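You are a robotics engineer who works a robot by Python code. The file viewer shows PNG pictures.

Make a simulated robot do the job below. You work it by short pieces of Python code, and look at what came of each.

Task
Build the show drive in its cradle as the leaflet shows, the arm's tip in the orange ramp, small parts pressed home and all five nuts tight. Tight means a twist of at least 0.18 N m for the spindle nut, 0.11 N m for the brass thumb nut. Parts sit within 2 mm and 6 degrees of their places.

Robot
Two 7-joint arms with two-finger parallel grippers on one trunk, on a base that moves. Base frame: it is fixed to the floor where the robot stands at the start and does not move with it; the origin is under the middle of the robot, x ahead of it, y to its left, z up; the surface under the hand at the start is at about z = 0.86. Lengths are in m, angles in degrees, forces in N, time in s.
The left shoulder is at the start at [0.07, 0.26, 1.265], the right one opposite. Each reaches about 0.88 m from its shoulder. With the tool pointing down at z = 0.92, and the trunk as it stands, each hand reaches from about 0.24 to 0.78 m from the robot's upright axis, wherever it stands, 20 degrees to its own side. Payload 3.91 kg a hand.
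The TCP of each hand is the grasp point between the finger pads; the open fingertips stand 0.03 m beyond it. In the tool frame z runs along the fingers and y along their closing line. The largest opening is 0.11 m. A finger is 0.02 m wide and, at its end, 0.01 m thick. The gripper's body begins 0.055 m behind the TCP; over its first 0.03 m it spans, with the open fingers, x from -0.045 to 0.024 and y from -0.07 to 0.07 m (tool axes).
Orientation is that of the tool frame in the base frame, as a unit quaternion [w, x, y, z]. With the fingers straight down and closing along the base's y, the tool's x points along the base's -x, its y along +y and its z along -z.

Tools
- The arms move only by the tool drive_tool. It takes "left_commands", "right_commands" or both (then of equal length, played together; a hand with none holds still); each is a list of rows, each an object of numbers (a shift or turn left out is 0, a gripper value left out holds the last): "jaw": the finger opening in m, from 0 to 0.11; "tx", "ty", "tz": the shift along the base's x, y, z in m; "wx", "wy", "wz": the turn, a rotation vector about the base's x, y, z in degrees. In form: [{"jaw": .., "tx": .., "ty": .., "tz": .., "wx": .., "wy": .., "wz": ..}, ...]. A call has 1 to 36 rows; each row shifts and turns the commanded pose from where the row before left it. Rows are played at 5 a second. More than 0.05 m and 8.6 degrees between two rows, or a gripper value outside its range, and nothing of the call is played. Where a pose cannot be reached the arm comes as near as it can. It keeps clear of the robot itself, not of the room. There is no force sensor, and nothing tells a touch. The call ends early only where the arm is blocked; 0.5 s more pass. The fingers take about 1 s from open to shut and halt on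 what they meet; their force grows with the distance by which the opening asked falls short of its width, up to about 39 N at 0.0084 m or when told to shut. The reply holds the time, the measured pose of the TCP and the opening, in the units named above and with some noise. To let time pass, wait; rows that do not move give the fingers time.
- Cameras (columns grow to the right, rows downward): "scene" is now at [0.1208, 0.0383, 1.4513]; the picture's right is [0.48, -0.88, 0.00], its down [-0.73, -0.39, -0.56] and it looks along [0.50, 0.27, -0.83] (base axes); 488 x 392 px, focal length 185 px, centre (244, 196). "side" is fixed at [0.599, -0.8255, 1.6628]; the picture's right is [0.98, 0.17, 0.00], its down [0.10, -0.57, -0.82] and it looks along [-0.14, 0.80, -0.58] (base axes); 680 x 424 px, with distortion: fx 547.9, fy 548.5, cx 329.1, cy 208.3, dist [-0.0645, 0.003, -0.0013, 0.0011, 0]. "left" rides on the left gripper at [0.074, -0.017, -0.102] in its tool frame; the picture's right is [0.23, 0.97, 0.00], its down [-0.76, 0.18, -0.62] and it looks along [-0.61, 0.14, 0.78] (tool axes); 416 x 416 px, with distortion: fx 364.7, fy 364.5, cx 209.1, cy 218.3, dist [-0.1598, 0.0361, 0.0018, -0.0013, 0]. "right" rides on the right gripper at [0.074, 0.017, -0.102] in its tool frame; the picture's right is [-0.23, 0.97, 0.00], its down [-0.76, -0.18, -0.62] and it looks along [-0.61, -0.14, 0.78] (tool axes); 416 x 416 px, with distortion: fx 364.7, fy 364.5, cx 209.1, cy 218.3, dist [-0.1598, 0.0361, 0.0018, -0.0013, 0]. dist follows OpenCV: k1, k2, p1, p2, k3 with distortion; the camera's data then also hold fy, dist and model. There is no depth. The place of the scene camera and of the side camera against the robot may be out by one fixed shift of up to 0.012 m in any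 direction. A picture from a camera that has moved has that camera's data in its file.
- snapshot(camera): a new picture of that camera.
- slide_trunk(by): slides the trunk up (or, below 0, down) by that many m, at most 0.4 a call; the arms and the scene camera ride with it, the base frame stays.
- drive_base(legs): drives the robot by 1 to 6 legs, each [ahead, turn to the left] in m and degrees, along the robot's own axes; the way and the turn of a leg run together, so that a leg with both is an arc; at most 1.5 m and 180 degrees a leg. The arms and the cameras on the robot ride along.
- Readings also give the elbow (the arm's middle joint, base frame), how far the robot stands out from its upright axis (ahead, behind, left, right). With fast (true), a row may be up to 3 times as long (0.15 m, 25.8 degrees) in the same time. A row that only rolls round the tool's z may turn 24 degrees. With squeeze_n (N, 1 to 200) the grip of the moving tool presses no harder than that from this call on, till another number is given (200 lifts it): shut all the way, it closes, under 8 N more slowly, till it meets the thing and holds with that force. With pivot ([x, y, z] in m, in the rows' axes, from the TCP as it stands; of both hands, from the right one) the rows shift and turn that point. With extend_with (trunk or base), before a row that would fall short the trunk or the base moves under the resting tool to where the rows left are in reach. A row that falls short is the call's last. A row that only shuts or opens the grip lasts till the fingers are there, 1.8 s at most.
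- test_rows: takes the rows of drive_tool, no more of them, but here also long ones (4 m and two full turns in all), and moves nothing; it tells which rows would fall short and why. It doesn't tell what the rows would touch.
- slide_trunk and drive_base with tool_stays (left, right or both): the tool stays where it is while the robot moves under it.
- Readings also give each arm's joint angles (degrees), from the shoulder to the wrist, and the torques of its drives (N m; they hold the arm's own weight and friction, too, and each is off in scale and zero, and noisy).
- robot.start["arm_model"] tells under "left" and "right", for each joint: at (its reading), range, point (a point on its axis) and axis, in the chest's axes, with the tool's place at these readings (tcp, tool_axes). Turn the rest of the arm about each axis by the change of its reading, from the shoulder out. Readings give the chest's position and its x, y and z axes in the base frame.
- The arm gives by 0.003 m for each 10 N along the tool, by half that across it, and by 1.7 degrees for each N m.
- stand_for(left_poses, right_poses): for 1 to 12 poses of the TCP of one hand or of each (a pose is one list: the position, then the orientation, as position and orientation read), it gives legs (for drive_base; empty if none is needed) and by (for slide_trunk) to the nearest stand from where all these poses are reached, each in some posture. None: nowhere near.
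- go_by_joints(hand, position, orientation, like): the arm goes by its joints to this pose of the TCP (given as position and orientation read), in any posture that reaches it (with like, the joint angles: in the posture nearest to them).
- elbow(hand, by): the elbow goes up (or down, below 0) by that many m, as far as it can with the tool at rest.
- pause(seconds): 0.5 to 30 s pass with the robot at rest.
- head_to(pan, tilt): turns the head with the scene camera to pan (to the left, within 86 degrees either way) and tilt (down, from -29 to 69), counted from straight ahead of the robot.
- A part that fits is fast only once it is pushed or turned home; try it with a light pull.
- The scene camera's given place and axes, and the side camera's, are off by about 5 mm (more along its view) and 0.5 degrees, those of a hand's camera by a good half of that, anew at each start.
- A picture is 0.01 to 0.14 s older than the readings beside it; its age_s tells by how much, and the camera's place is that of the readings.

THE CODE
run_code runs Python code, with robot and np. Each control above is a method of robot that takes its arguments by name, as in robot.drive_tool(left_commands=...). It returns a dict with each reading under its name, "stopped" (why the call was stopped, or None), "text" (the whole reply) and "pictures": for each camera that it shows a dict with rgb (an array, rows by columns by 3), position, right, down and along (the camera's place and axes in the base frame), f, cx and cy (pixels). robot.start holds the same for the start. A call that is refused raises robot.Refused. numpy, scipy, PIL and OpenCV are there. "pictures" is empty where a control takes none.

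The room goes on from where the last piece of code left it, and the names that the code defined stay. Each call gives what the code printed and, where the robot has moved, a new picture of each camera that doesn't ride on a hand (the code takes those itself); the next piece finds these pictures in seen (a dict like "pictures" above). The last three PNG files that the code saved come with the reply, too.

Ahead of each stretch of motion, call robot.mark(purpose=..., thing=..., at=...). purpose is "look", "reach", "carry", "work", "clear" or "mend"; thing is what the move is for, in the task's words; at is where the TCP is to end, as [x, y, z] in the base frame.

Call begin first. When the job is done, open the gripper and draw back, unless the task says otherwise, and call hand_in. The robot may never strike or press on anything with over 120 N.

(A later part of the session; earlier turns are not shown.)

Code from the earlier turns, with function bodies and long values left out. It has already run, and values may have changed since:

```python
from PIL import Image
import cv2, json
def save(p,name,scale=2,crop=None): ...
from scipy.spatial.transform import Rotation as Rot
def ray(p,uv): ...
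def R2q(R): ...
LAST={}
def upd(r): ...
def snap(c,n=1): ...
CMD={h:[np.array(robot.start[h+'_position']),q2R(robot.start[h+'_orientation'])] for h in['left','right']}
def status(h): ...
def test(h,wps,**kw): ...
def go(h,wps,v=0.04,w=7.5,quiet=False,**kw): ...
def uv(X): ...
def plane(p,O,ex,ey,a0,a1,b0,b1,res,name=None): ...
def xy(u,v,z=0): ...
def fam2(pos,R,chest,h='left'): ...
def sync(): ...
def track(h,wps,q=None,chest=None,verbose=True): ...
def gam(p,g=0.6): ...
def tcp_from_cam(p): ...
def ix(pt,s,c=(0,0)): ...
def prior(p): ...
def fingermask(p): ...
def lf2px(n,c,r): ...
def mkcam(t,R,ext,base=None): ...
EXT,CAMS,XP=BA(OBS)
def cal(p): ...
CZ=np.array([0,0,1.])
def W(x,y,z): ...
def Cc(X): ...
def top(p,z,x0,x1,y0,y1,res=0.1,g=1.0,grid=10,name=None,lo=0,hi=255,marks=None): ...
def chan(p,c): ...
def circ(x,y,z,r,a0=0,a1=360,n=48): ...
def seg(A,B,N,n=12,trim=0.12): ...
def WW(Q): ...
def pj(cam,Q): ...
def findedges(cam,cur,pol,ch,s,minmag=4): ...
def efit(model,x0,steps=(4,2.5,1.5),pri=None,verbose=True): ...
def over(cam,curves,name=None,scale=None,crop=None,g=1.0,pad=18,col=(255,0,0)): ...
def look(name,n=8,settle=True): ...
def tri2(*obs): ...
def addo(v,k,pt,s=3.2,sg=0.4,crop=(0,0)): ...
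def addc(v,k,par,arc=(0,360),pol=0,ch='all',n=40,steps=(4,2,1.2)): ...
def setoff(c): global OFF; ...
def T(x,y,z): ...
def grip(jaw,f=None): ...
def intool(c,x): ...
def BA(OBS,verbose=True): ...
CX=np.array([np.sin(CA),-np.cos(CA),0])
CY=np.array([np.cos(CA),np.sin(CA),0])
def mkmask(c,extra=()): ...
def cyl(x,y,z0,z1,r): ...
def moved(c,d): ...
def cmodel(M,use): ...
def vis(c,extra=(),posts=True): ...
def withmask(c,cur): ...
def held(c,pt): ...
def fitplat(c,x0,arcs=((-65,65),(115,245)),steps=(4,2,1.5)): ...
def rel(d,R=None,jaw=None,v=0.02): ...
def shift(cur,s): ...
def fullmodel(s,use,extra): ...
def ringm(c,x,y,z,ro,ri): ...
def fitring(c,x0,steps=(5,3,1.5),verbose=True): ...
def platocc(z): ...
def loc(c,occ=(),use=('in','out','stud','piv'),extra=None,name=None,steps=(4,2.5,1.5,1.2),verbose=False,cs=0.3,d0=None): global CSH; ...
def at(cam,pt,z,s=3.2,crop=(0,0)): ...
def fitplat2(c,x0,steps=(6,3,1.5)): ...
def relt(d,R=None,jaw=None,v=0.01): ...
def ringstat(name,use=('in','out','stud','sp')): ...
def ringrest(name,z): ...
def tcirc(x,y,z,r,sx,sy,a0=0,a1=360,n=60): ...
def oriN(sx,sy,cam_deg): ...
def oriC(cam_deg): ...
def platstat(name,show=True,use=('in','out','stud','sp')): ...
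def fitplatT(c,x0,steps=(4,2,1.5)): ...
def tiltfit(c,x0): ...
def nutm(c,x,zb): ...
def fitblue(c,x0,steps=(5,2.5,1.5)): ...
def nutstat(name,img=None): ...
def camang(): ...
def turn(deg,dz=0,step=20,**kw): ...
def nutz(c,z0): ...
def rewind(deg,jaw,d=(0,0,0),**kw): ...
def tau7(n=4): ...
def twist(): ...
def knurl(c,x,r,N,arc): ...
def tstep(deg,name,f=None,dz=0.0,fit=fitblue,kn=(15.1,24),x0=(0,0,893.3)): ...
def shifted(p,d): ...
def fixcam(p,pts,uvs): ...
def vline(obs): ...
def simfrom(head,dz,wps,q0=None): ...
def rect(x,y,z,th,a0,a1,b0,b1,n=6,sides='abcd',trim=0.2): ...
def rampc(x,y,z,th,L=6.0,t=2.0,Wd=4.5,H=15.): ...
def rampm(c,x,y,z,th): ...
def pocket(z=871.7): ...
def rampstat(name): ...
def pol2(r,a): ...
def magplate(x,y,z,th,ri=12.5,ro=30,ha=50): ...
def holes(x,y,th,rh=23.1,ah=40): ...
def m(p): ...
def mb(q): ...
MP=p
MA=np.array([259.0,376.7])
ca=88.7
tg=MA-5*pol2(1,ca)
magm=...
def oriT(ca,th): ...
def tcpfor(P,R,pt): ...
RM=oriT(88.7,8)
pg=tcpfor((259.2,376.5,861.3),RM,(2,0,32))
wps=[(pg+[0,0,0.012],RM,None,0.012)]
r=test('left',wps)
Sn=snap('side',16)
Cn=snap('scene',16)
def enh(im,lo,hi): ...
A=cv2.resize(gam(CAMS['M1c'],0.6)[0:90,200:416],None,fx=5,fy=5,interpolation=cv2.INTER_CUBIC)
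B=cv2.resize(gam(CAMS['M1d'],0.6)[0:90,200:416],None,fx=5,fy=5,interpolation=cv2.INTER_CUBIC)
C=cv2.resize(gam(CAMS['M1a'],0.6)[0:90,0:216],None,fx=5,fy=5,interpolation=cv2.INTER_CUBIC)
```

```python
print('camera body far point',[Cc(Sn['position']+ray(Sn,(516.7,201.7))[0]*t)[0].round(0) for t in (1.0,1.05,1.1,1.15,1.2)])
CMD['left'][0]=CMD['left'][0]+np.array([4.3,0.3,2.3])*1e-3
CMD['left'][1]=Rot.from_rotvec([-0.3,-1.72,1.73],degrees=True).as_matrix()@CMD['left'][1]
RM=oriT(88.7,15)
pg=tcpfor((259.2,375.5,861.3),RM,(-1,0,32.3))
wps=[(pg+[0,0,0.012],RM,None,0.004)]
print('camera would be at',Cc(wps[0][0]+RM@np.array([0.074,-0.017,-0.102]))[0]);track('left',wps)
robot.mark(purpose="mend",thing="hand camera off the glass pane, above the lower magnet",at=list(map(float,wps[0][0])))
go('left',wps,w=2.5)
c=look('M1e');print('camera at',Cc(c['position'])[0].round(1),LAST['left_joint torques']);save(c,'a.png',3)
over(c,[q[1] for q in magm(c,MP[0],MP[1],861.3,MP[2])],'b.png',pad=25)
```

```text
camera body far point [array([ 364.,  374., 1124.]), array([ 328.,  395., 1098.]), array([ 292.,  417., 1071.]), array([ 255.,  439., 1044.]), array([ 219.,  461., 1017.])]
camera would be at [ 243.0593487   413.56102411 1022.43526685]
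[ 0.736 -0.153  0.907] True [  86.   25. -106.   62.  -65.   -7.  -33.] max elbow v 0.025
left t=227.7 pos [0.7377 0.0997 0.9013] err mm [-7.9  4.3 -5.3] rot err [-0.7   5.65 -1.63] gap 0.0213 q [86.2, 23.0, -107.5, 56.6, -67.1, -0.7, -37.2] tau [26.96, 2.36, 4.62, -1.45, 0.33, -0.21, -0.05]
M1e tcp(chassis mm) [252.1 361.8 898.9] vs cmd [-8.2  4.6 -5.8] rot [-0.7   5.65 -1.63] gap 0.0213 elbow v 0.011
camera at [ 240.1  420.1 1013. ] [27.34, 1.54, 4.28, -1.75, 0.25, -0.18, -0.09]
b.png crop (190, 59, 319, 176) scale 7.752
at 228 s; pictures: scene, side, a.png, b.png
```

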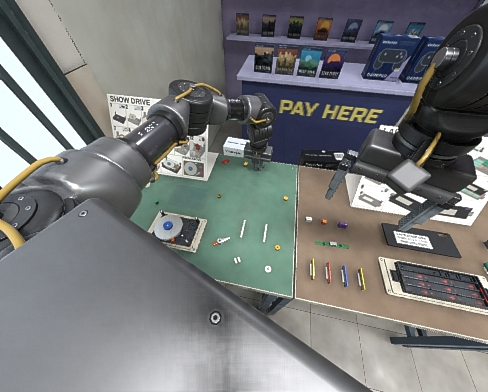

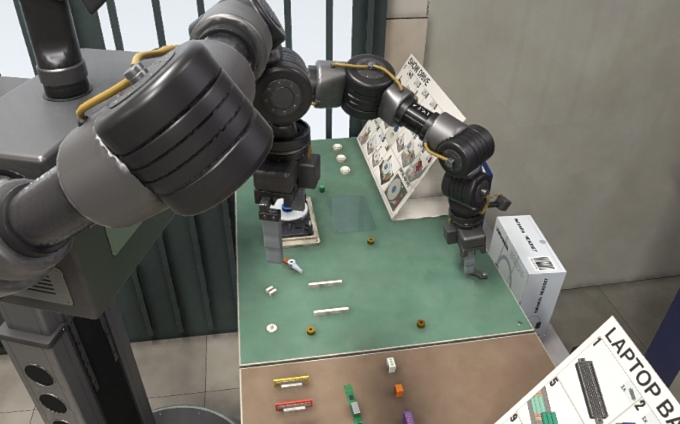

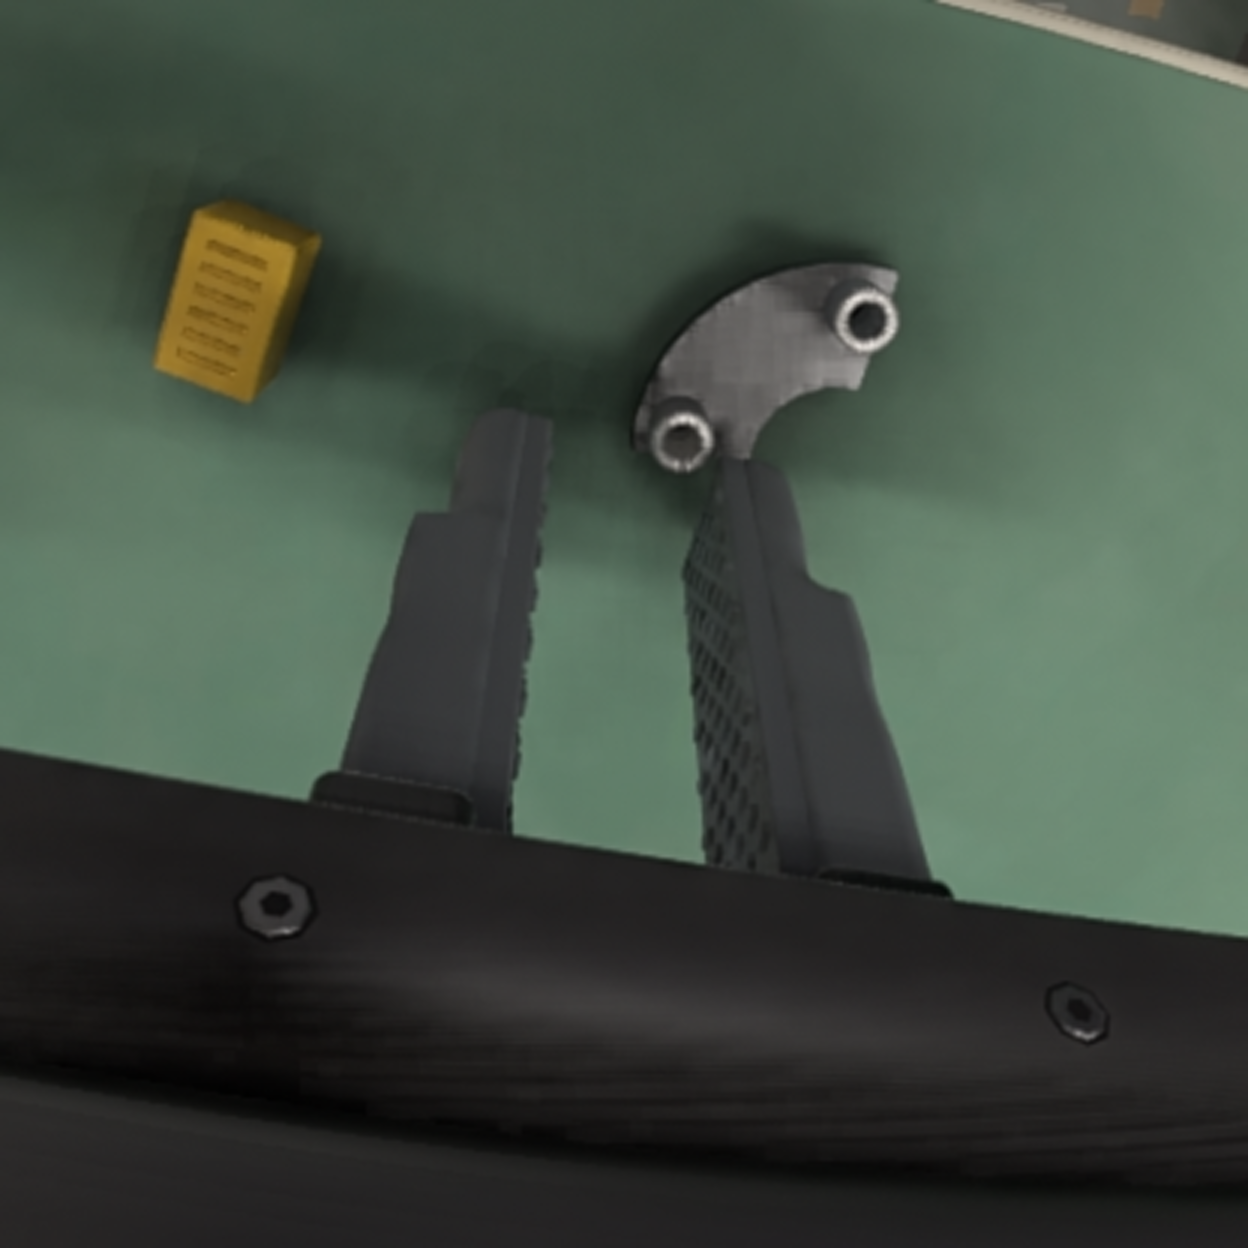

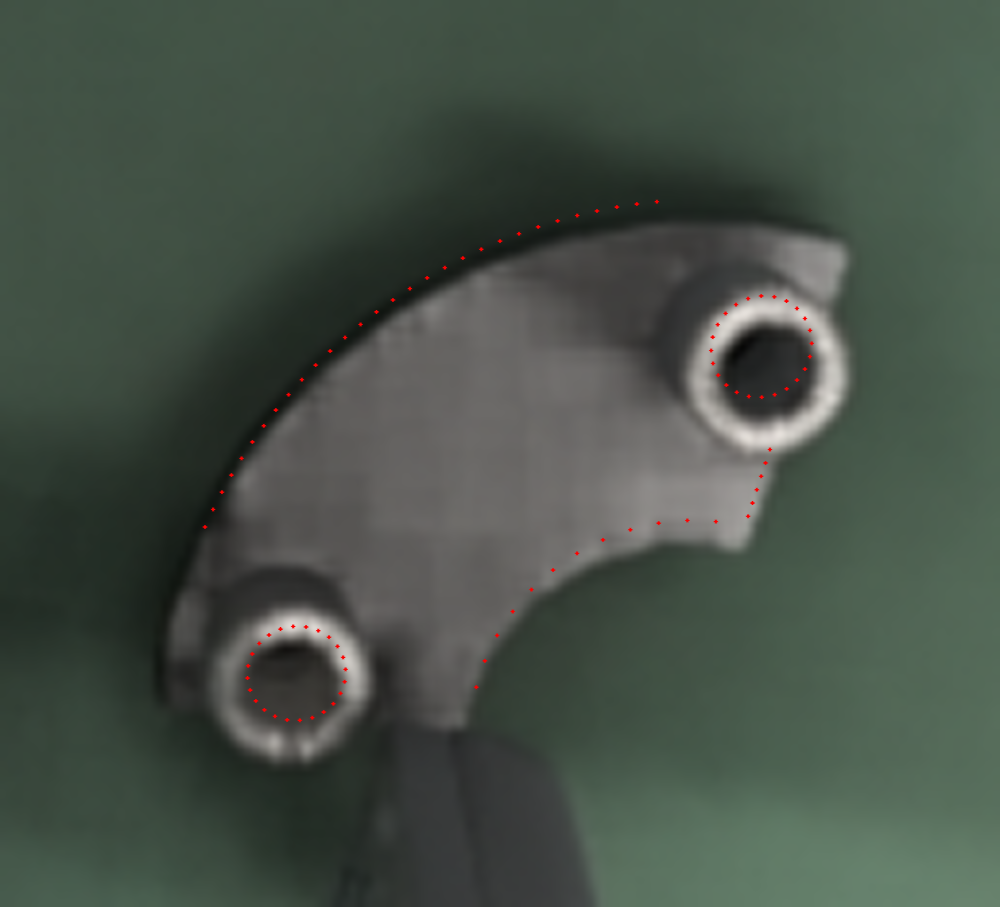

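```python
c=CAMS['M1e'];CMD['left']=[c['tcp'][0].copy(),c['tcp'][1].copy()];OFF=np.zeros(3)
GL=453.0
for k in ['M1b','M1c','M1d','M1e']:
    c=CAMS[k];mkmask(c)
    p=efit(lambda p:magm(c,p[0],p[1],p[2],p[3],1.0,p[4]),[282.2,374.2,861.3,136.7,8.0],steps=(4,2,1.5));c['mp']=p
    print(k,p.round(2),[h.round(2) for h in holes(p[0],p[1],p[3],23.15,39.1)])
over(c,[q[1] for q in magm(c,p[0],p[1],p[2],p[3],1.0,p[4])],'b.png',pad=25)
```

```text
fit [282.1  375.09 861.43 136.68   7.93] sd [0.03 0.06 0.32 0.1  0.22] n [30, 12, 6, 24, 24] med px [0.1, 0.1, 0.01, 0.1, 0.1]
M1b [282.1  375.09 861.43 136.68   7.93] [array([259.01, 376.8 ]), array([279.05, 398.04])]
fit [282.64 374.9  860.93 136.59   7.85] sd [0.03 0.07 0.32 0.11 0.23] n [30, 12, 6, 24, 24] med px [0.09, 0.11, 0.09, 0.21, 0.1]
M1c [282.64 374.9  860.93 136.59   7.85] [array([259.56, 376.64]), array([279.62, 397.85])]
fit [282.78 373.48 862.2  136.6    7.77] sd [0.05 0.08 0.28 0.11 0.12] n [30, 9, 6, 24, 24] med px [0.1, 0.11, 0.1, 0.2, 0.2]
M1d [282.78 373.48 862.2  136.6    7.77] [array([259.7 , 375.21]), array([279.76, 396.43])]
fit [281.83 373.89 862.08 134.87   8.13] sd [0.06 0.05 0.25 0.1  0.13] n [29, 12, 6, 24, 24] med px [0.1, 0.14, 0.01, 0.25, 0.11]
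M1e [281.83 373.89 862.08 134.87   8.13] [array([258.81, 376.32]), array([279.5 , 396.93])]
b.png crop (190, 62, 320, 178) scale 7.692
at 228 s; pictures: b.png
```

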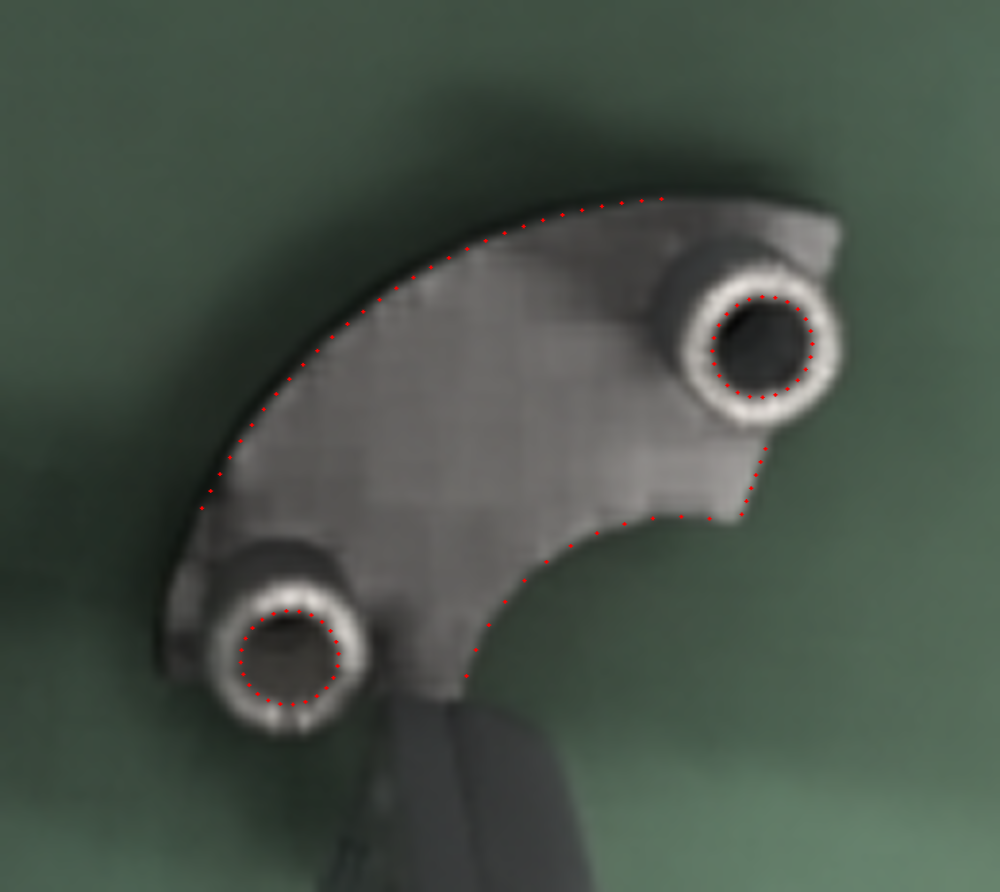

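```python
RM=oriT(87.0,14)
pg=tcpfor((258.8,376.3,862.1),RM,(-1,0,32.3))
print(Cc(pg)[0],'camera',Cc(pg+RM@np.array([0.074,-0.017,-0.102]))[0])
robot.mark(purpose="reach",thing="lower magnet",at=list(map(float,pg)))
go('left',[(pg+[0,0,0.006],RM,None,0.005),(pg,RM,None,0.003)],w=2.5)
c=look('M1f');mkmask(c);print('camera at',Cc(c['position'])[0].round(1),LAST['left_joint torques'])
p=efit(lambda p:magm(c,p[0],p[1],p[2],p[3],1.0,8.0),[281.8,373.9,862.1,134.9],steps=(4,2,1.5))
hA,hB=holes(p[0],p[1],p[3],23.15,39.1);print('boss A base in tool',intool(c,[hA[0],hA[1],p[2]]),'B',intool(c,[hB[0],hB[1],p[2]]))
over(c,[q[1] for q in magm(c,*p,1.0,8.0)],'b.png',pad=40)
```

```text
[258.44182415 369.46559766 893.68247385] camera [ 243.9314985   417.41657497 1010.55485821]
left t=229.4 pos [0.7483 0.0956 0.8951] err mm [ 1.6 -0.8 -0.4] rot err [-0.18  0.07 -0.01] gap 0.0213 q [85.3, 24.0, -107.0, 59.4, -63.2, -5.4, -35.7] tau [26.98, 2.43, 4.96, -1.22, 0.5, -0.33, -0.03]
M1f tcp(chassis mm) [259.8 370.2 893.6] vs cmd [ 1.2 -1.  -0.1] rot [-0.22  0.06 -0.01] gap 0.0213 elbow v 0.022
camera at [ 245.1  419.6 1011.5] [26.9, 2.25, 4.58, -1.31, 0.38, -0.26, -0.07]
fit [281.72 374.43 862.41 134.85] sd [0.06 0.06 0.26 0.12] n [30, 1, 6, 24, 24] med px [0.11, 0.1, 0.19, 0.36, 0.21]
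boss A base in tool [-1.11 -1.54 31.85] B [19.89 18.05 37.11]
b.png crop (151, 69, 310, 216) scale 6.289
at 230 s; pictures: scene, side, b.png
```

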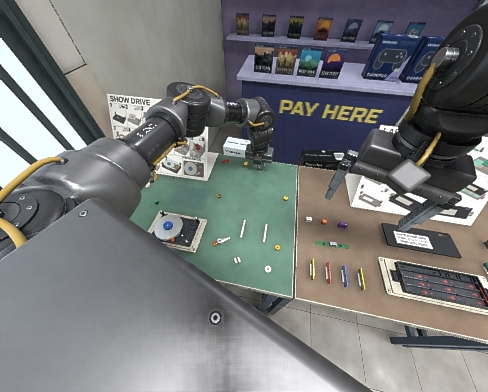

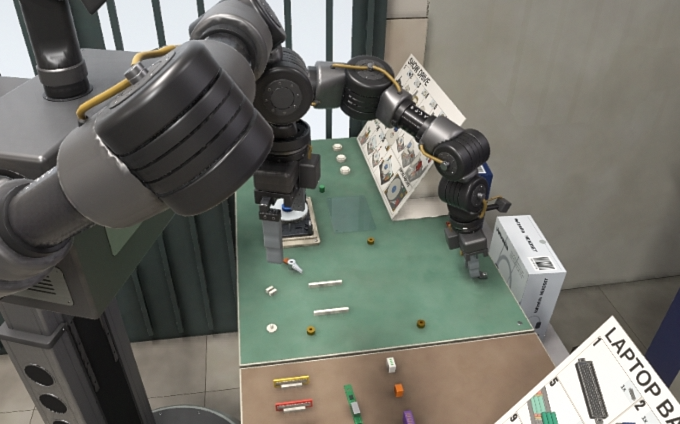

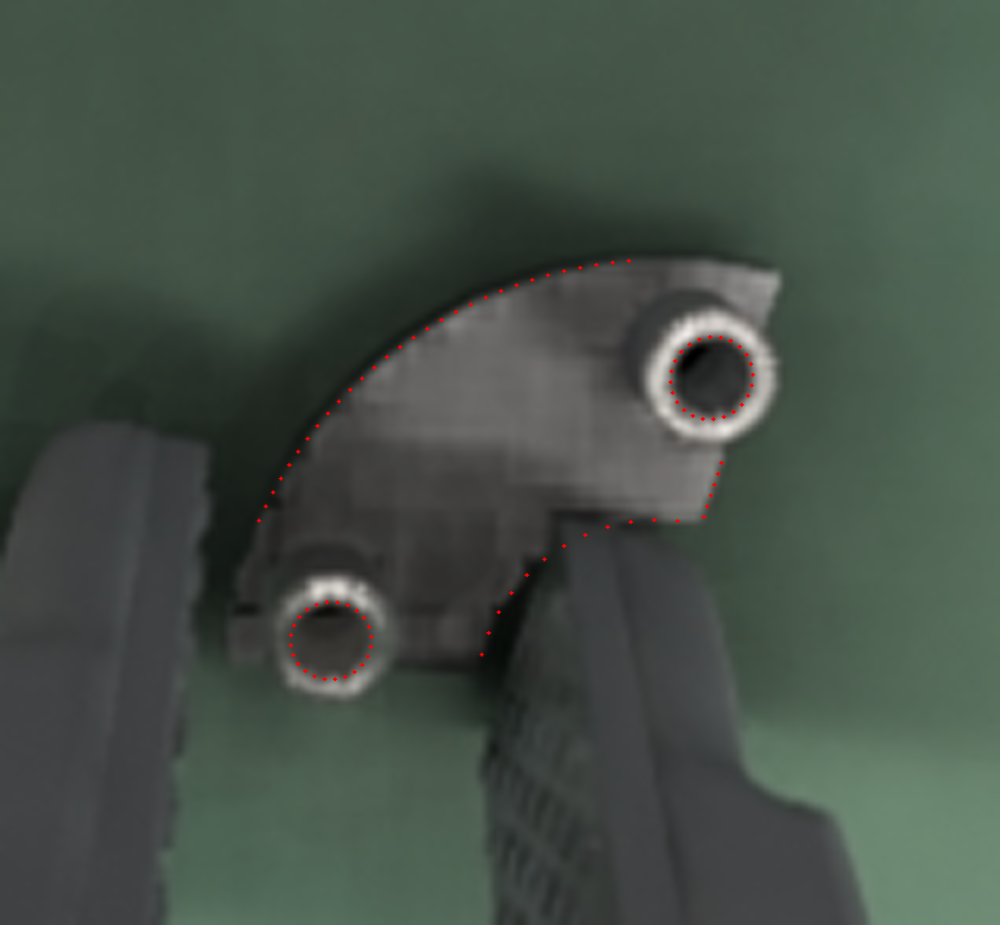

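```python
grip(0.0,20)
c=look('M1g',settle=False);mkmask(c)
p=efit(lambda p:magm(c,p[0],p[1],p[2],p[3],1.0,8.0),[282.7,374.4,862.4,136.0],steps=(4,2,1.5))
hA,hB=holes(p[0],p[1],p[3],23.15,39.1);print('boss A base in tool',intool(c,[hA[0],hA[1],p[2]]),'B',intool(c,[hB[0],hB[1],p[2]]))
over(c,[q[1] for q in magm(c,*p,1.0,8.0)],'a.png',pad=40);c['mp']=p
if 0.006<LAST['left_finger_gap']<0.0095:
    robot.mark(purpose="carry",thing="lower magnet",at=list(map(float,W(70,-2,901))))
    def trunk(by):
        upd(robot.slide_trunk(by=by))
        for h in CMD: CMD[h][0]=CMD[h][0]+[0,0,by]
        status('left');print('chest',LAST['chest position'],LAST['stopped'])
    trunk(0.13)
    c=look('M1h',settle=False);save(c,'b.png',6,crop=(150,70,310,220))
```

```text
left t=231.1 pos [0.7485 0.0958 0.8956] err mm [ 1.8 -0.6  0.1] rot err [-0.29  0.05 -0.02] gap 0.0069 q [85.3, 24.0, -107.0, 59.3, -63.2, -5.3, -35.8] tau [26.93, 2.12, 4.74, -1.9, 0.43, -0.23, -0.12]
M1g tcp(chassis mm) [259.7 370.6 894.1] vs cmd [ 1.5 -0.8  0.4] rot [-0.29  0.06 -0.02] gap 0.0069 elbow v 0.021
fit [283.04 371.57 829.12 117.27] sd [0.18 0.28 1.38 0.19] n [13, 1, 0, 6, 5] med px [0.75, 0.07, None, 0.06, 0.15]
boss A base in tool [-5.53  1.35 65.58] B [ 8.74 26.56 69.22]
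a.png crop (161, 66, 310, 192) scale 6.711
left t=233.3 pos [0.749  0.096  1.0235] err mm [ 2.3 -0.4 -2. ] rot err [-0.27 -0.06 -0.02] gap 0.0069 q [85.6, 24.1, -107.9, 59.7, -62.5, -5.0, -35.3] tau [27.81, 2.31, 5.07, -1.44, 0.32, -0.35, -0.03]
chest [0.0587, -0.1813, 1.3942] None
M1h tcp(chassis mm) [ 259.1  371.2 1022.5] vs cmd [ 1.9 -0.1 -1.2] rot [-0.31 -0.02 -0.06] gap 0.0069 elbow v 0.023
at 233 s; pictures: scene, side, a.png, b.png
```

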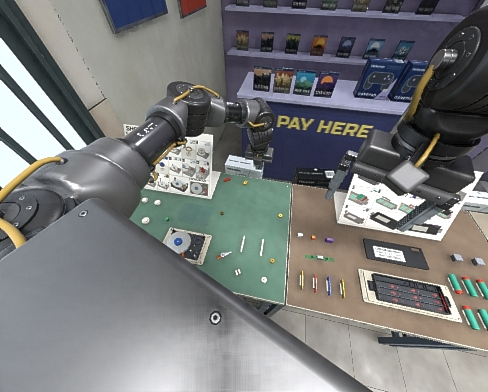

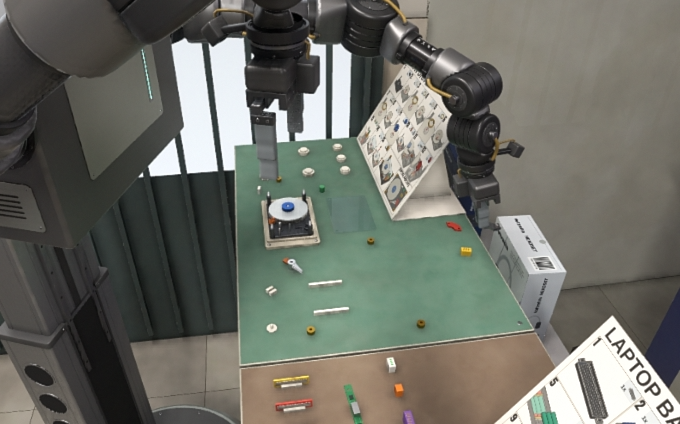

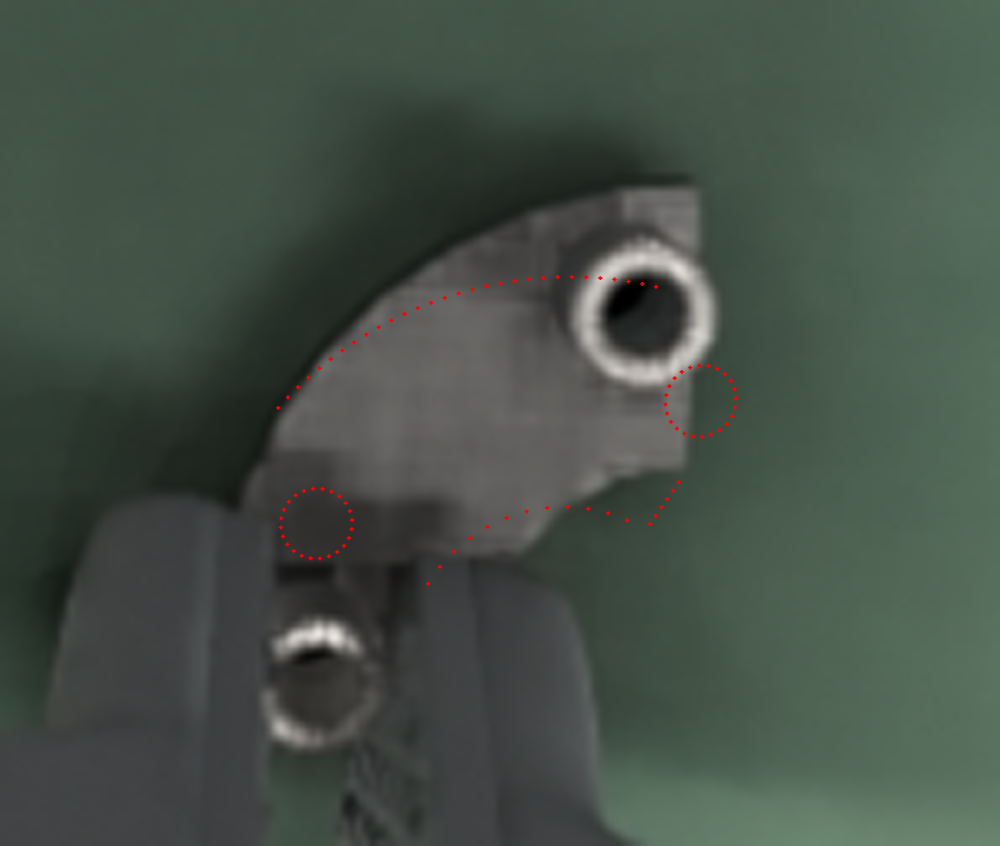

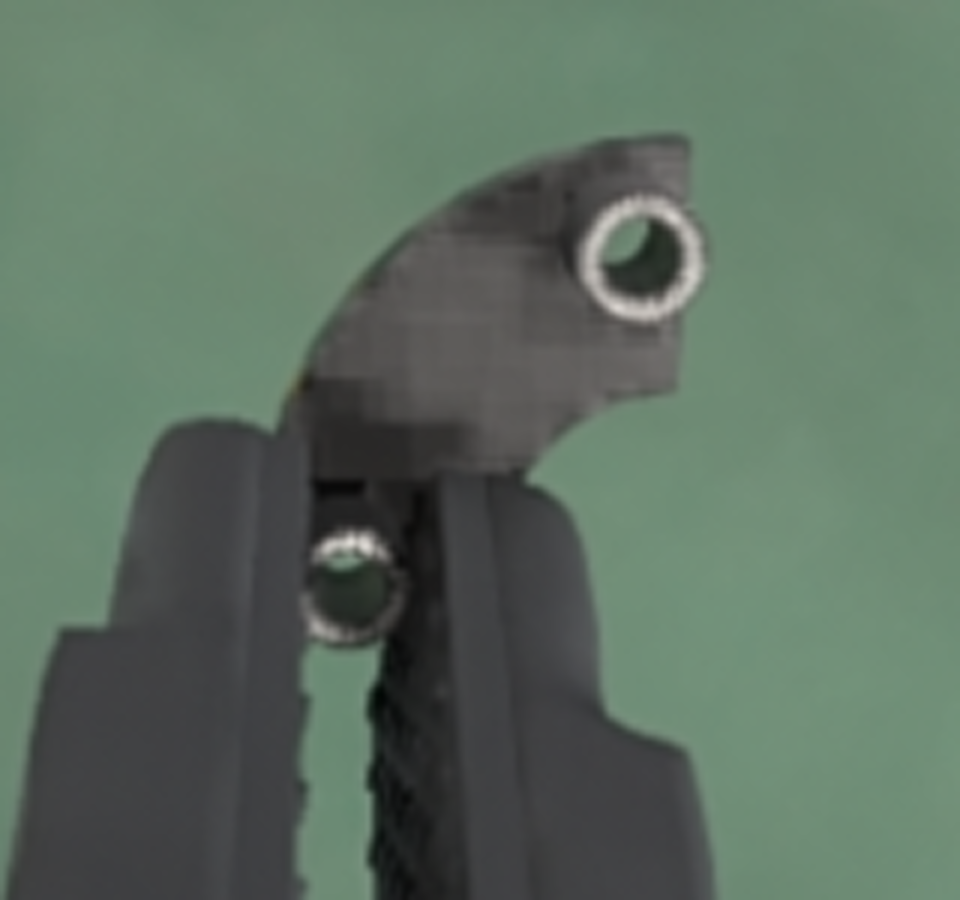

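```python
def xf(cur,R,t): return cur[0]@R.T+t,cur[1]@R.T,cur[2]@R.T
def pose6(p): return Rot.from_euler('zxy',[p[3],p[4],p[5]],degrees=True).as_matrix(),np.array(p[:3])
def dmag(c,p,ch='mat'):
    R,t=pose6(p);ri,ro,ha=11.93,29.33,50.2;P=lambda r,a:np.r_[pol2(r,a),0];hA,hB=holes(0,0,0,23.15,39.1)
    inner=circ(0,0,0,ri,-46,-5,10);inner=(inner[0],inner[1],-inner[2])
    L=[(circ(0,0,-1.0,ro,-46,12,30),1,'mat'),(inner,1,'mat'),(seg(P(ri,-ha),P(17.5,-ha),np.r_[pol2(1,-ha-90),0],8),1,'mat'),(seg(P(26,-ha),P(ro,-ha),np.r_[pol2(1,-ha-90),0],4),1,'mat'),
       (circ(hB[0],hB[1],8,2.6,n=24),1,'r'),(circ(hB[0],hB[1],8,4.05,n=24),-1,'r'),(circ(hA[0],hA[1],8,2.6,n=24),1,'r'),(circ(hA[0],hA[1],8,4.05,n=24),-1,'r')]
    return [(c,xf(cu,R,t),pl,ch_) for cu,pl,ch_ in L]
def part_in_tool(c,p):
    R,t=pose6(p);tt,Rt=c['tcp'];B=np.c_[CX,CY,CZ];return Rt.T@B@R,Rt.T@(W(*t)-tt)*1e3
for k,dz in [('M1g',0),('M1h',128.4)]:
    c=CAMS[k];c.pop('mask',None);A0=np.array([259.7,376.8]);th=151.5;o=A0-pol2(23.15,th+39.1)
    p=efit(lambda p:dmag(c,p),[o[0],o[1],862.4+dz,th,0,0],steps=(5,3,1.5),pri=lambda y:[(y[2]-862.4-dz)/0.5,y[4]/2,y[5]/2])
    R,t=part_in_tool(c,p);print(k,[(R@np.r_[h,0]+t).round(2) for h in holes(0,0,0,23.15,39.1)],R[:,2].round(3));c['p6']=p
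    over(c,[q[1] for q in dmag(c,p)],'a.png' if k=='M1g' else 'b.png',pad=15)
# pins
PINS0=[(69.95,-1.95),(86.15,-26.8)]
obs=[k for k in CAMS if 'd' in CAMS[k]];print(obs)
ims=[]
for k in obs:
    c=CAMS[k];u=pj(c,np.array([[x,y,891.2] for x,y in PINS0]))
    if (u>8).all() and (u[:,0]<408).all() and (u[:,1]<260).all(): ims.append(k)
print(ims)
```

```text
fit [283.6  381.92 862.04 149.65   1.05  -0.76] sd [0.13 0.35 0.27 0.34 1.58 0.53] n [0, 0, 3, 3, 24, 24, 22, 21] med px [None, None, 0.25, 0.1, 0.09, 0.27, 0.41, 0.62]
M1g [array([-0.16,  0.51, 33.37]), array([25.16, 13.91, 39.01])] [ 0.221 -0.008 -0.975]
a.png crop (183, 77, 282, 192) scale 8.696
fit [282.87 382.97 991.24 150.14   2.41  -0.52] sd [0.06 0.06 0.24 0.13 0.35 0.29] n [30, 10, 8, 4, 24, 24, 22, 21] med px [0.27, 0.22, 0.06, 0.1, 0.35, 0.29, 0.48, 0.84]
M1h [array([ 0.21,  0.3 , 32.6 ]), array([25.76, 13.47, 37.78])] [ 0.199 -0.001 -0.98 ]
b.png crop (183, 77, 281, 192) scale 8.696
['V1', 'V2b', 'P1e', 'S1c', 'S1d', 'S1e', 'P2a', 'P2b', 'S2c', 'S2d', 'S2e', 'P3a', 'P3b', 'S3c', 'S3d', 'S3e', 'P4a', 'P4b', 'P4c', 'N1d', 'N1e', 'N1f', 'N1g', 'N2a', 'N3a', 'N4a', 'N5a', 'N5b', 'R2a', 'R2b', 'R2c', 'R2d', 'R2e', 'R2f', 'R2g']
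['V2b', 'N1f', 'R2a', 'R2b', 'R2c', 'R2d', 'R2e', 'R2f', 'R2g']
at 233 s; pictures: a.png, b.png
```

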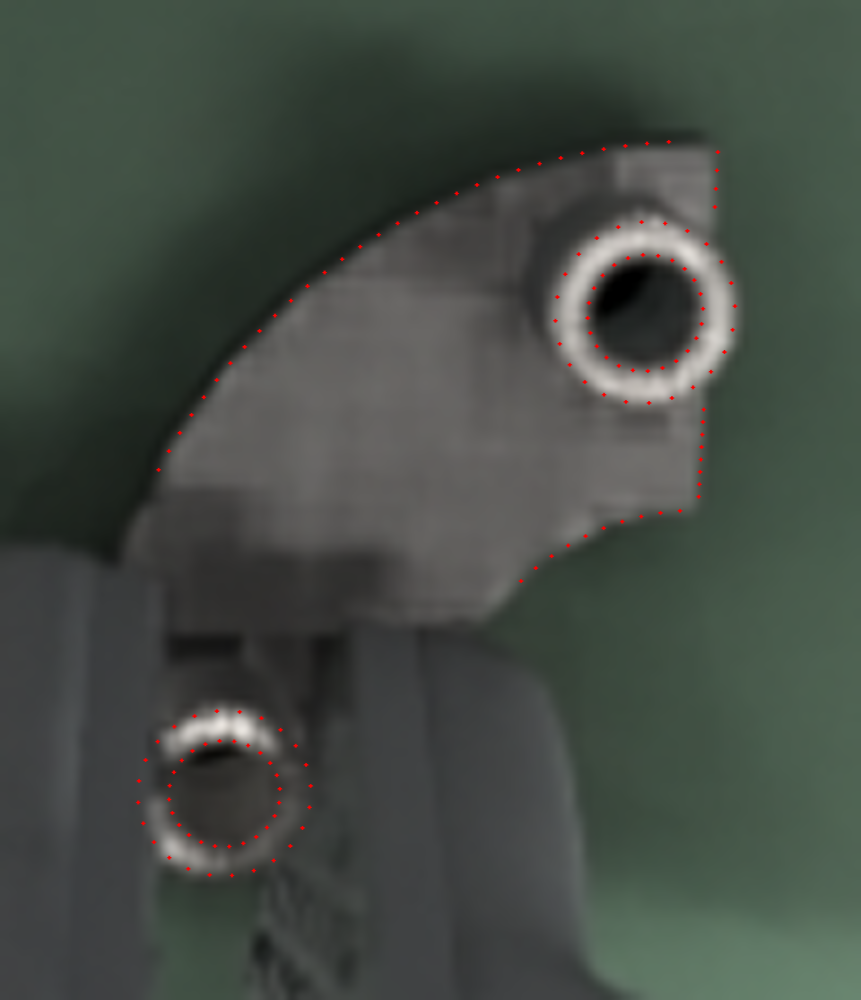

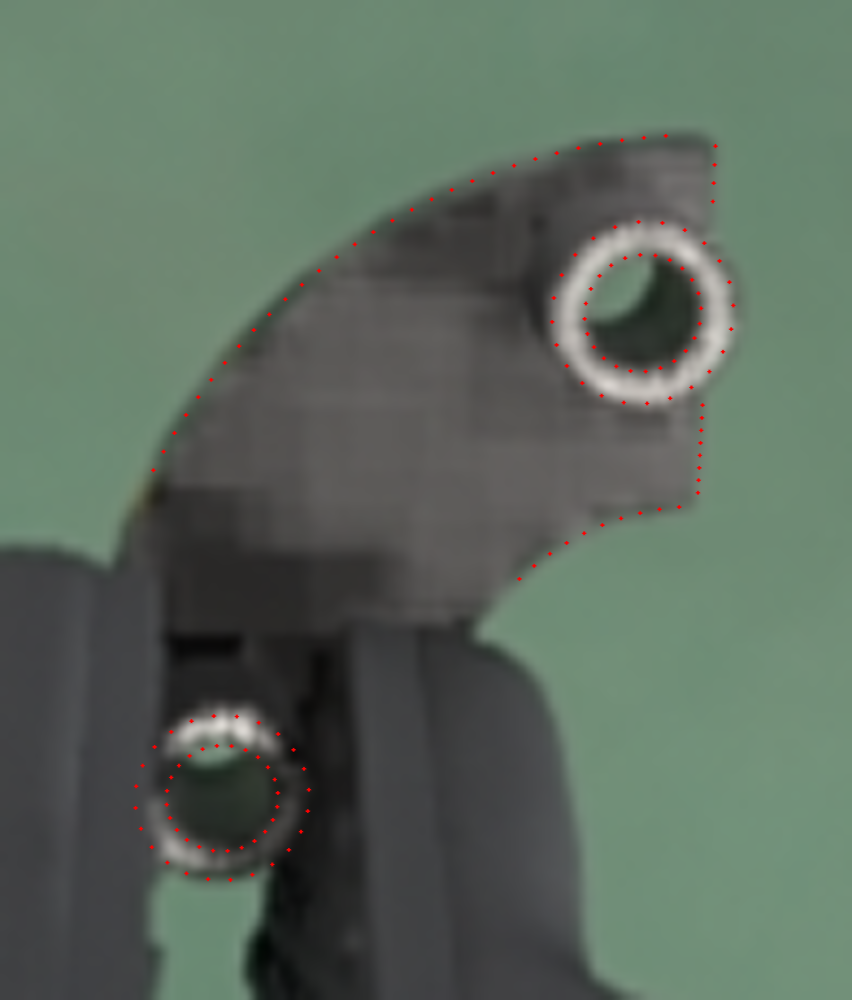

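```python
c=CAMS['M1h']
def dmag2(c,p,tb=3.0,rb=2.6):
    R,t=pose6(p);hA,hB=holes(0,0,0,23.15,39.1);L=dmag(c,p)
    th=p[3]
    return L[1:6]+[(c,xf(circ(hA[0],hA[1],8,2.6,60-th,120-th,6),R,t),1,'r'),(c,xf(circ(hA[0],hA[1],8,4.05,60-th,120-th,6),R,t),-1,'r'),(c,xf(circ(hA[0],hA[1],8,4.05,235-th,285-th,6),R,t),-1,'rg'),
      (c,xf(circ(hB[0],hB[1],-tb,rb,265-th,350-th,10),R,t),-1,'g'),(c,xf(circ(hA[0],hA[1],-tb,rb,250-th,305-th,6),R,t),-1,'g'),(c,xf(circ(0,0,-tb,29.33,-46,-15,14),R,t),1,'mat')]
p0=c['p6']
q=efit(lambda q:dmag2(c,np.r_[q[:4],0,0],q[4],q[5]),list(p0[:4])+[3,2.6],steps=(3,1.5,1.2),pri=lambda y:[(y[2]-990.8)/0.7,(y[5]-2.6)/0.3])
p=np.r_[q[:4],0,0];over(c,[e[1] for e in dmag2(c,p,q[4],q[5])],'a.png',pad=15)
MR,Mt=part_in_tool(c,p);TB=q[4];print([(MR@np.r_[h,-TB]+Mt).round(2) for h in holes(0,0,0,23.15,39.1)],MR[:,2].round(3))
tiles=[]
for k in ['V2b','N1f','R2a','R2b','R2e','R2g']:
    cc=CAMS[k];tiles.append(np.vstack([top(cc,891.2,x-4,x+4,y-4,y+4,res=0.04,grid=2,g=0.7) for x,y in PINS0+[(63.2,-24)]]))
Image.fromarray(np.hstack(tiles)).save('b.png')
```

```text
fit [283.05 382.3  990.   149.33   4.22   2.22] sd [0.14 0.05 0.34 0.21 0.35 0.07] n [10, 8, 4, 24, 24, 6, 5, 5, 10, 6, 14] med px [0.24, 0.1, 0.1, 0.5, 0.19, 0.61, 0.43, 0.54, 0.12, 0.18, 0.07]
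a.png crop (186, 77, 281, 192) scale 8.696
[array([-1.34,  0.42, 37.46]), array([23.75, 13.95, 43.77])] [ 0.241  0.005 -0.971]
Traceback (most recent call last):
  File "code128", line 13, in <module>
    cc=CAMS[k];tiles.append(np.vstack([top(cc,891.2,x-4,x+4,y-4,y+4,res=0.04,grid=2,g=0.7) for x,y in PINS0+[(63.2,-24)]]))
                            ~~~~~~~~~^^^^^^^^^^^^^^^^^^^^^^^^^^^^^^^^^^^^^^^^^^^^^^^^^^^^^^^^^^^^^^^^^^^^^^^^^^^^^^^^^^^^^
ValueError: all the input array dimensions except for the concatenation axis must match exactly, but along dimension 1, the array at index 0 has size 200 and the array at index 1 has size 201
at 233 s; pictures: a.png
```

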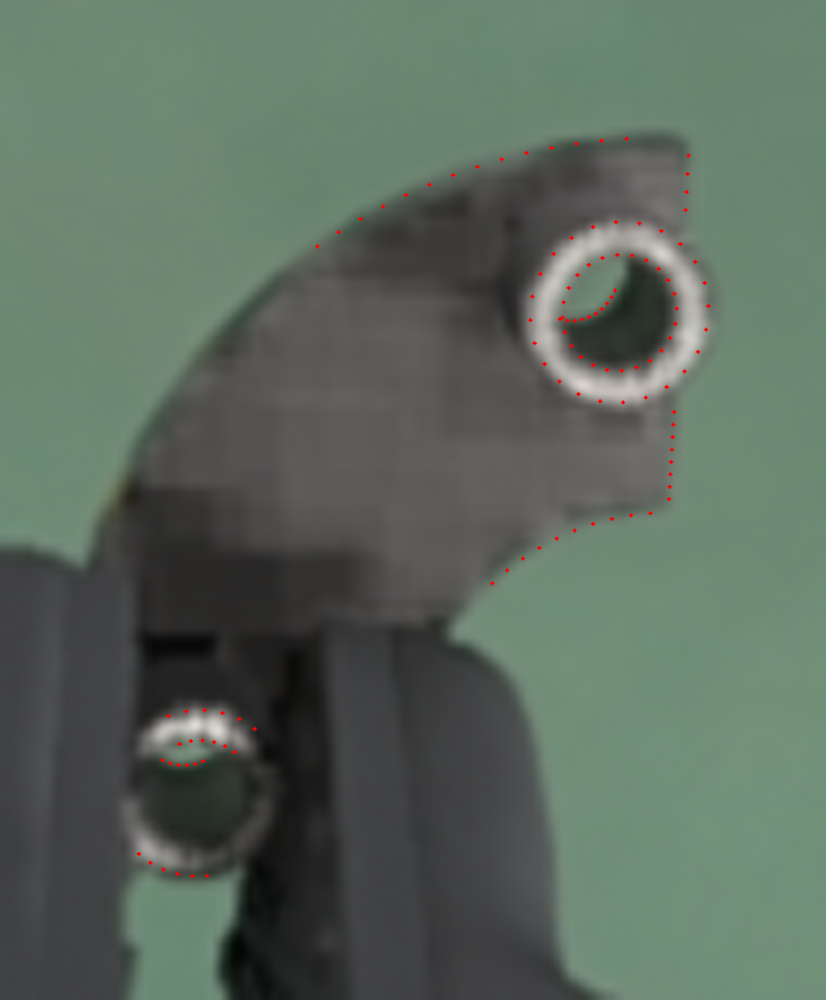

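```python
tiles=[]
for k in ['V2b','N1f','R2a','R2b','R2e','R2g']:
    cc=CAMS[k];tiles.append(np.vstack([top(cc,891.2,x-4,x+4,y-4,y+4,res=0.04,grid=2,g=0.7)[:200,:200] for x,y in PINS0+[(63.2,-24)]]))
Image.fromarray(np.hstack(tiles)).save('b.png')
for k in ['V2b','N1f','R2a','R2b','R2e','R2g']:
    cc=dict(CAMS[k]);cc.pop('mask',None);cc.pop('mask2',None);out=[]
    for (x,y),r in zip(PINS0+[(63.2,-24)],(0.9,0.9,1.8)):
        try: out.append(efit(lambda p:[(cc,circ(p[0],p[1],891.2,p[2],n=16),-1,'g')],[x,y,r],steps=(2,1.5),verbose=False).round(2))
        except Exception as e: out.append(None)
    print(k,Cc(cc['position'])[0].round(0),out,np.linalg.norm(out[0][:2]-out[1][:2]).round(2))
```

```text
V2b [  -7.   88. 1067.] [array([70.24, -2.18,  0.78]), array([ 86.02, -26.61,   0.89]), array([ 63.2 , -23.97,   1.66])] 29.08
N1f [ -26.   72. 1024.] [array([70.69, -2.33,  0.85]), array([ 86.19, -26.56,   0.69]), array([ 63.56, -24.07,   1.67])] 28.76
R2a [  95. -102. 1025.] [array([70.47, -2.38,  0.73]), array([ 86.  , -26.58,   0.83]), array([ 63.1 , -23.98,   1.9 ])] 28.75
R2b [  94. -102. 1010.] [array([70.25, -1.98,  0.98]), array([ 86.2 , -26.9 ,   0.51]), array([ 62.99, -23.8 ,   1.92])] 29.59
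R2e [  94. -101. 1006.] [array([70.32, -2.06,  0.92]), array([ 86.01, -26.73,   0.68]), array([ 63.05, -23.83,   1.94])] 29.24
R2g [  93. -101. 1006.] [array([70.32, -2.07,  0.95]), array([ 86.21, -26.88,   0.54]), array([ 63.06, -23.82,   1.9 ])] 29.46
at 233 s; pictures: b.png
```

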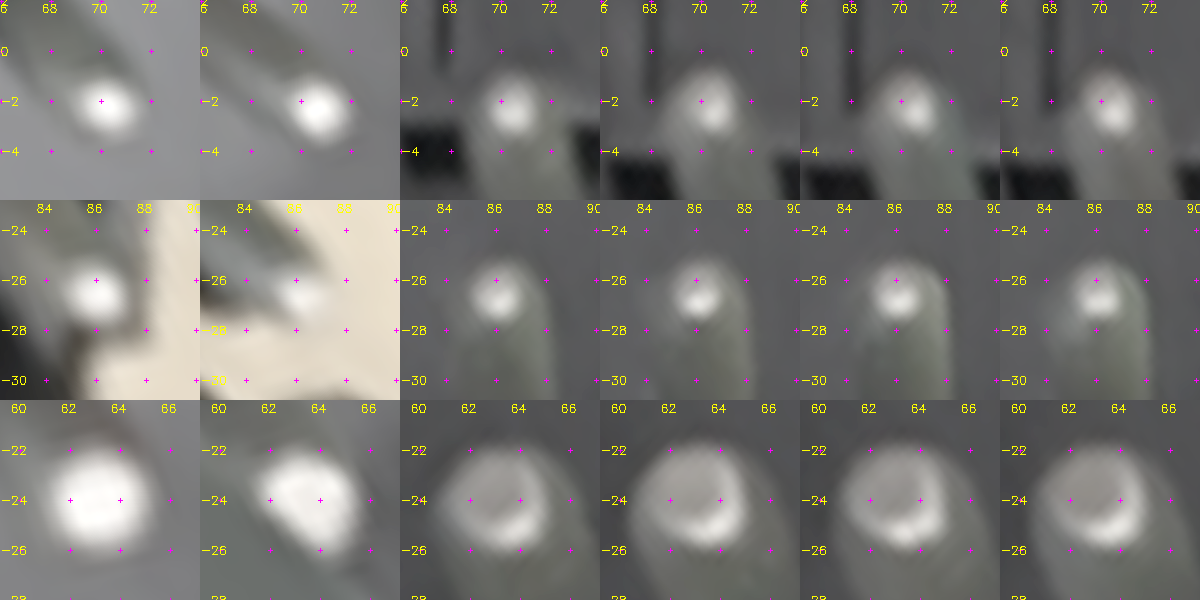

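```python
PINS=np.array([(70.3,-2.1),(86.05,-26.55)]);PV=np.array([63.1,-23.95]);MTH=32.65
c=CAMS['M1h']
q=efit(lambda q:dmag2(c,np.r_[q[:2],990.6,q[2],0,0],4.0,2.25),[283,382.4,149.4],steps=(2,1.5,1.2))
p=np.r_[q[:2],990.6,q[2],0,0];MR,Mt=part_in_tool(c,p);TB=4.0
HB=[(MR@np.r_[h,-TB]+Mt) for h in holes(0,0,0,23.15,39.1)];print(np.round(HB,2))
BC=np.c_[CX,CY,CZ]
def toolfor(p6,Rp,tp):
    R,t=pose6(p6);Rt=BC@R@Rp.T;return W(*t)-Rt@tp*1e-3,Rt
def magpose(zb): return toolfor([PV[0],PV[1],zb+4.0,MTH,0,0],MR,Mt)
ph,Rh=magpose(915);print(Cc(ph)[0],Cc(magpose(869.7)[0])[0])
Rmid=Rot.from_rotvec(Rot.from_matrix(Rh@CMD['left'][1].T).as_rotvec()*0.85).as_matrix()@CMD['left'][1]
wps=[(W(250,340,1022),None,None,0.03),(W(100,45,975),Rmid,None,0.045),(ph,Rh,None,0.02)]
track('left',wps);r=test('left',wps)
if 'every row' in r['text']:
    go('left',wps,w=8.4)
    c=look('M2a');c=loc(c,[cyl(0,0,873,885.4,47.5)],name='a.png');CAMS['M2a']=c
```

```text
fit [282.85 382.37 149.14] sd [0.06 0.04 0.17] n [10, 8, 4, 24, 23, 6, 6, 5, 10, 6, 14] med px [0.21, 0.14, 0.15, 0.5, 0.3, 0.7, 0.69, 0.4, 0.1, 0.36, 0.1]
[[-1.02  0.2  36.7 ]
 [24.03 13.82 42.99]]
[ 63.71522231   2.25297582 950.85909055] [ 63.71522231   2.25297582 905.55909055]
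[ 0.708 -0.143  1.024] True [  86.   28. -107.   72.  -64.  -10.  -29.] max elbow v 0.051
[0.414 0.009 0.977] True [  80.   66. -120.  128.  -46.  -20. -121.] max elbow v 0.279
[0.372 0.046 0.953] True [  75.   70. -124.  129.  -43.  -21. -144.] max elbow v 0.3
every row is in reach
left t=237.3 pos [0.3386 0.1676 0.953 ] err mm [1.9 3.  0.3] rot err [-0.26  0.32 -0.06] gap 0.0068 q [75.0, 70.0, -122.6, 128.3, -43.9, -19.7, -144.1] tau [10.21, 5.04, 3.08, 2.9, 0.38, 0.12, -0.04]
M2a tcp(chassis mm) [ 64.    3.6 952. ] vs cmd [1.4 0.2 1.1] rot [-0.23  0.32  0.01] gap 0.0068 elbow v 0.301
  located tcp [ 63.44   3.32 950.89] tilt/yaw [-4.01 13.67 60.08] d [-0.56 -0.32 -1.08  0.01  0.03  0.02] cradle [-0.51  0.25  0.06]
a.png crop (0, 0, 416, 300) scale 3
at 238 s; pictures: scene, side, a.png
```

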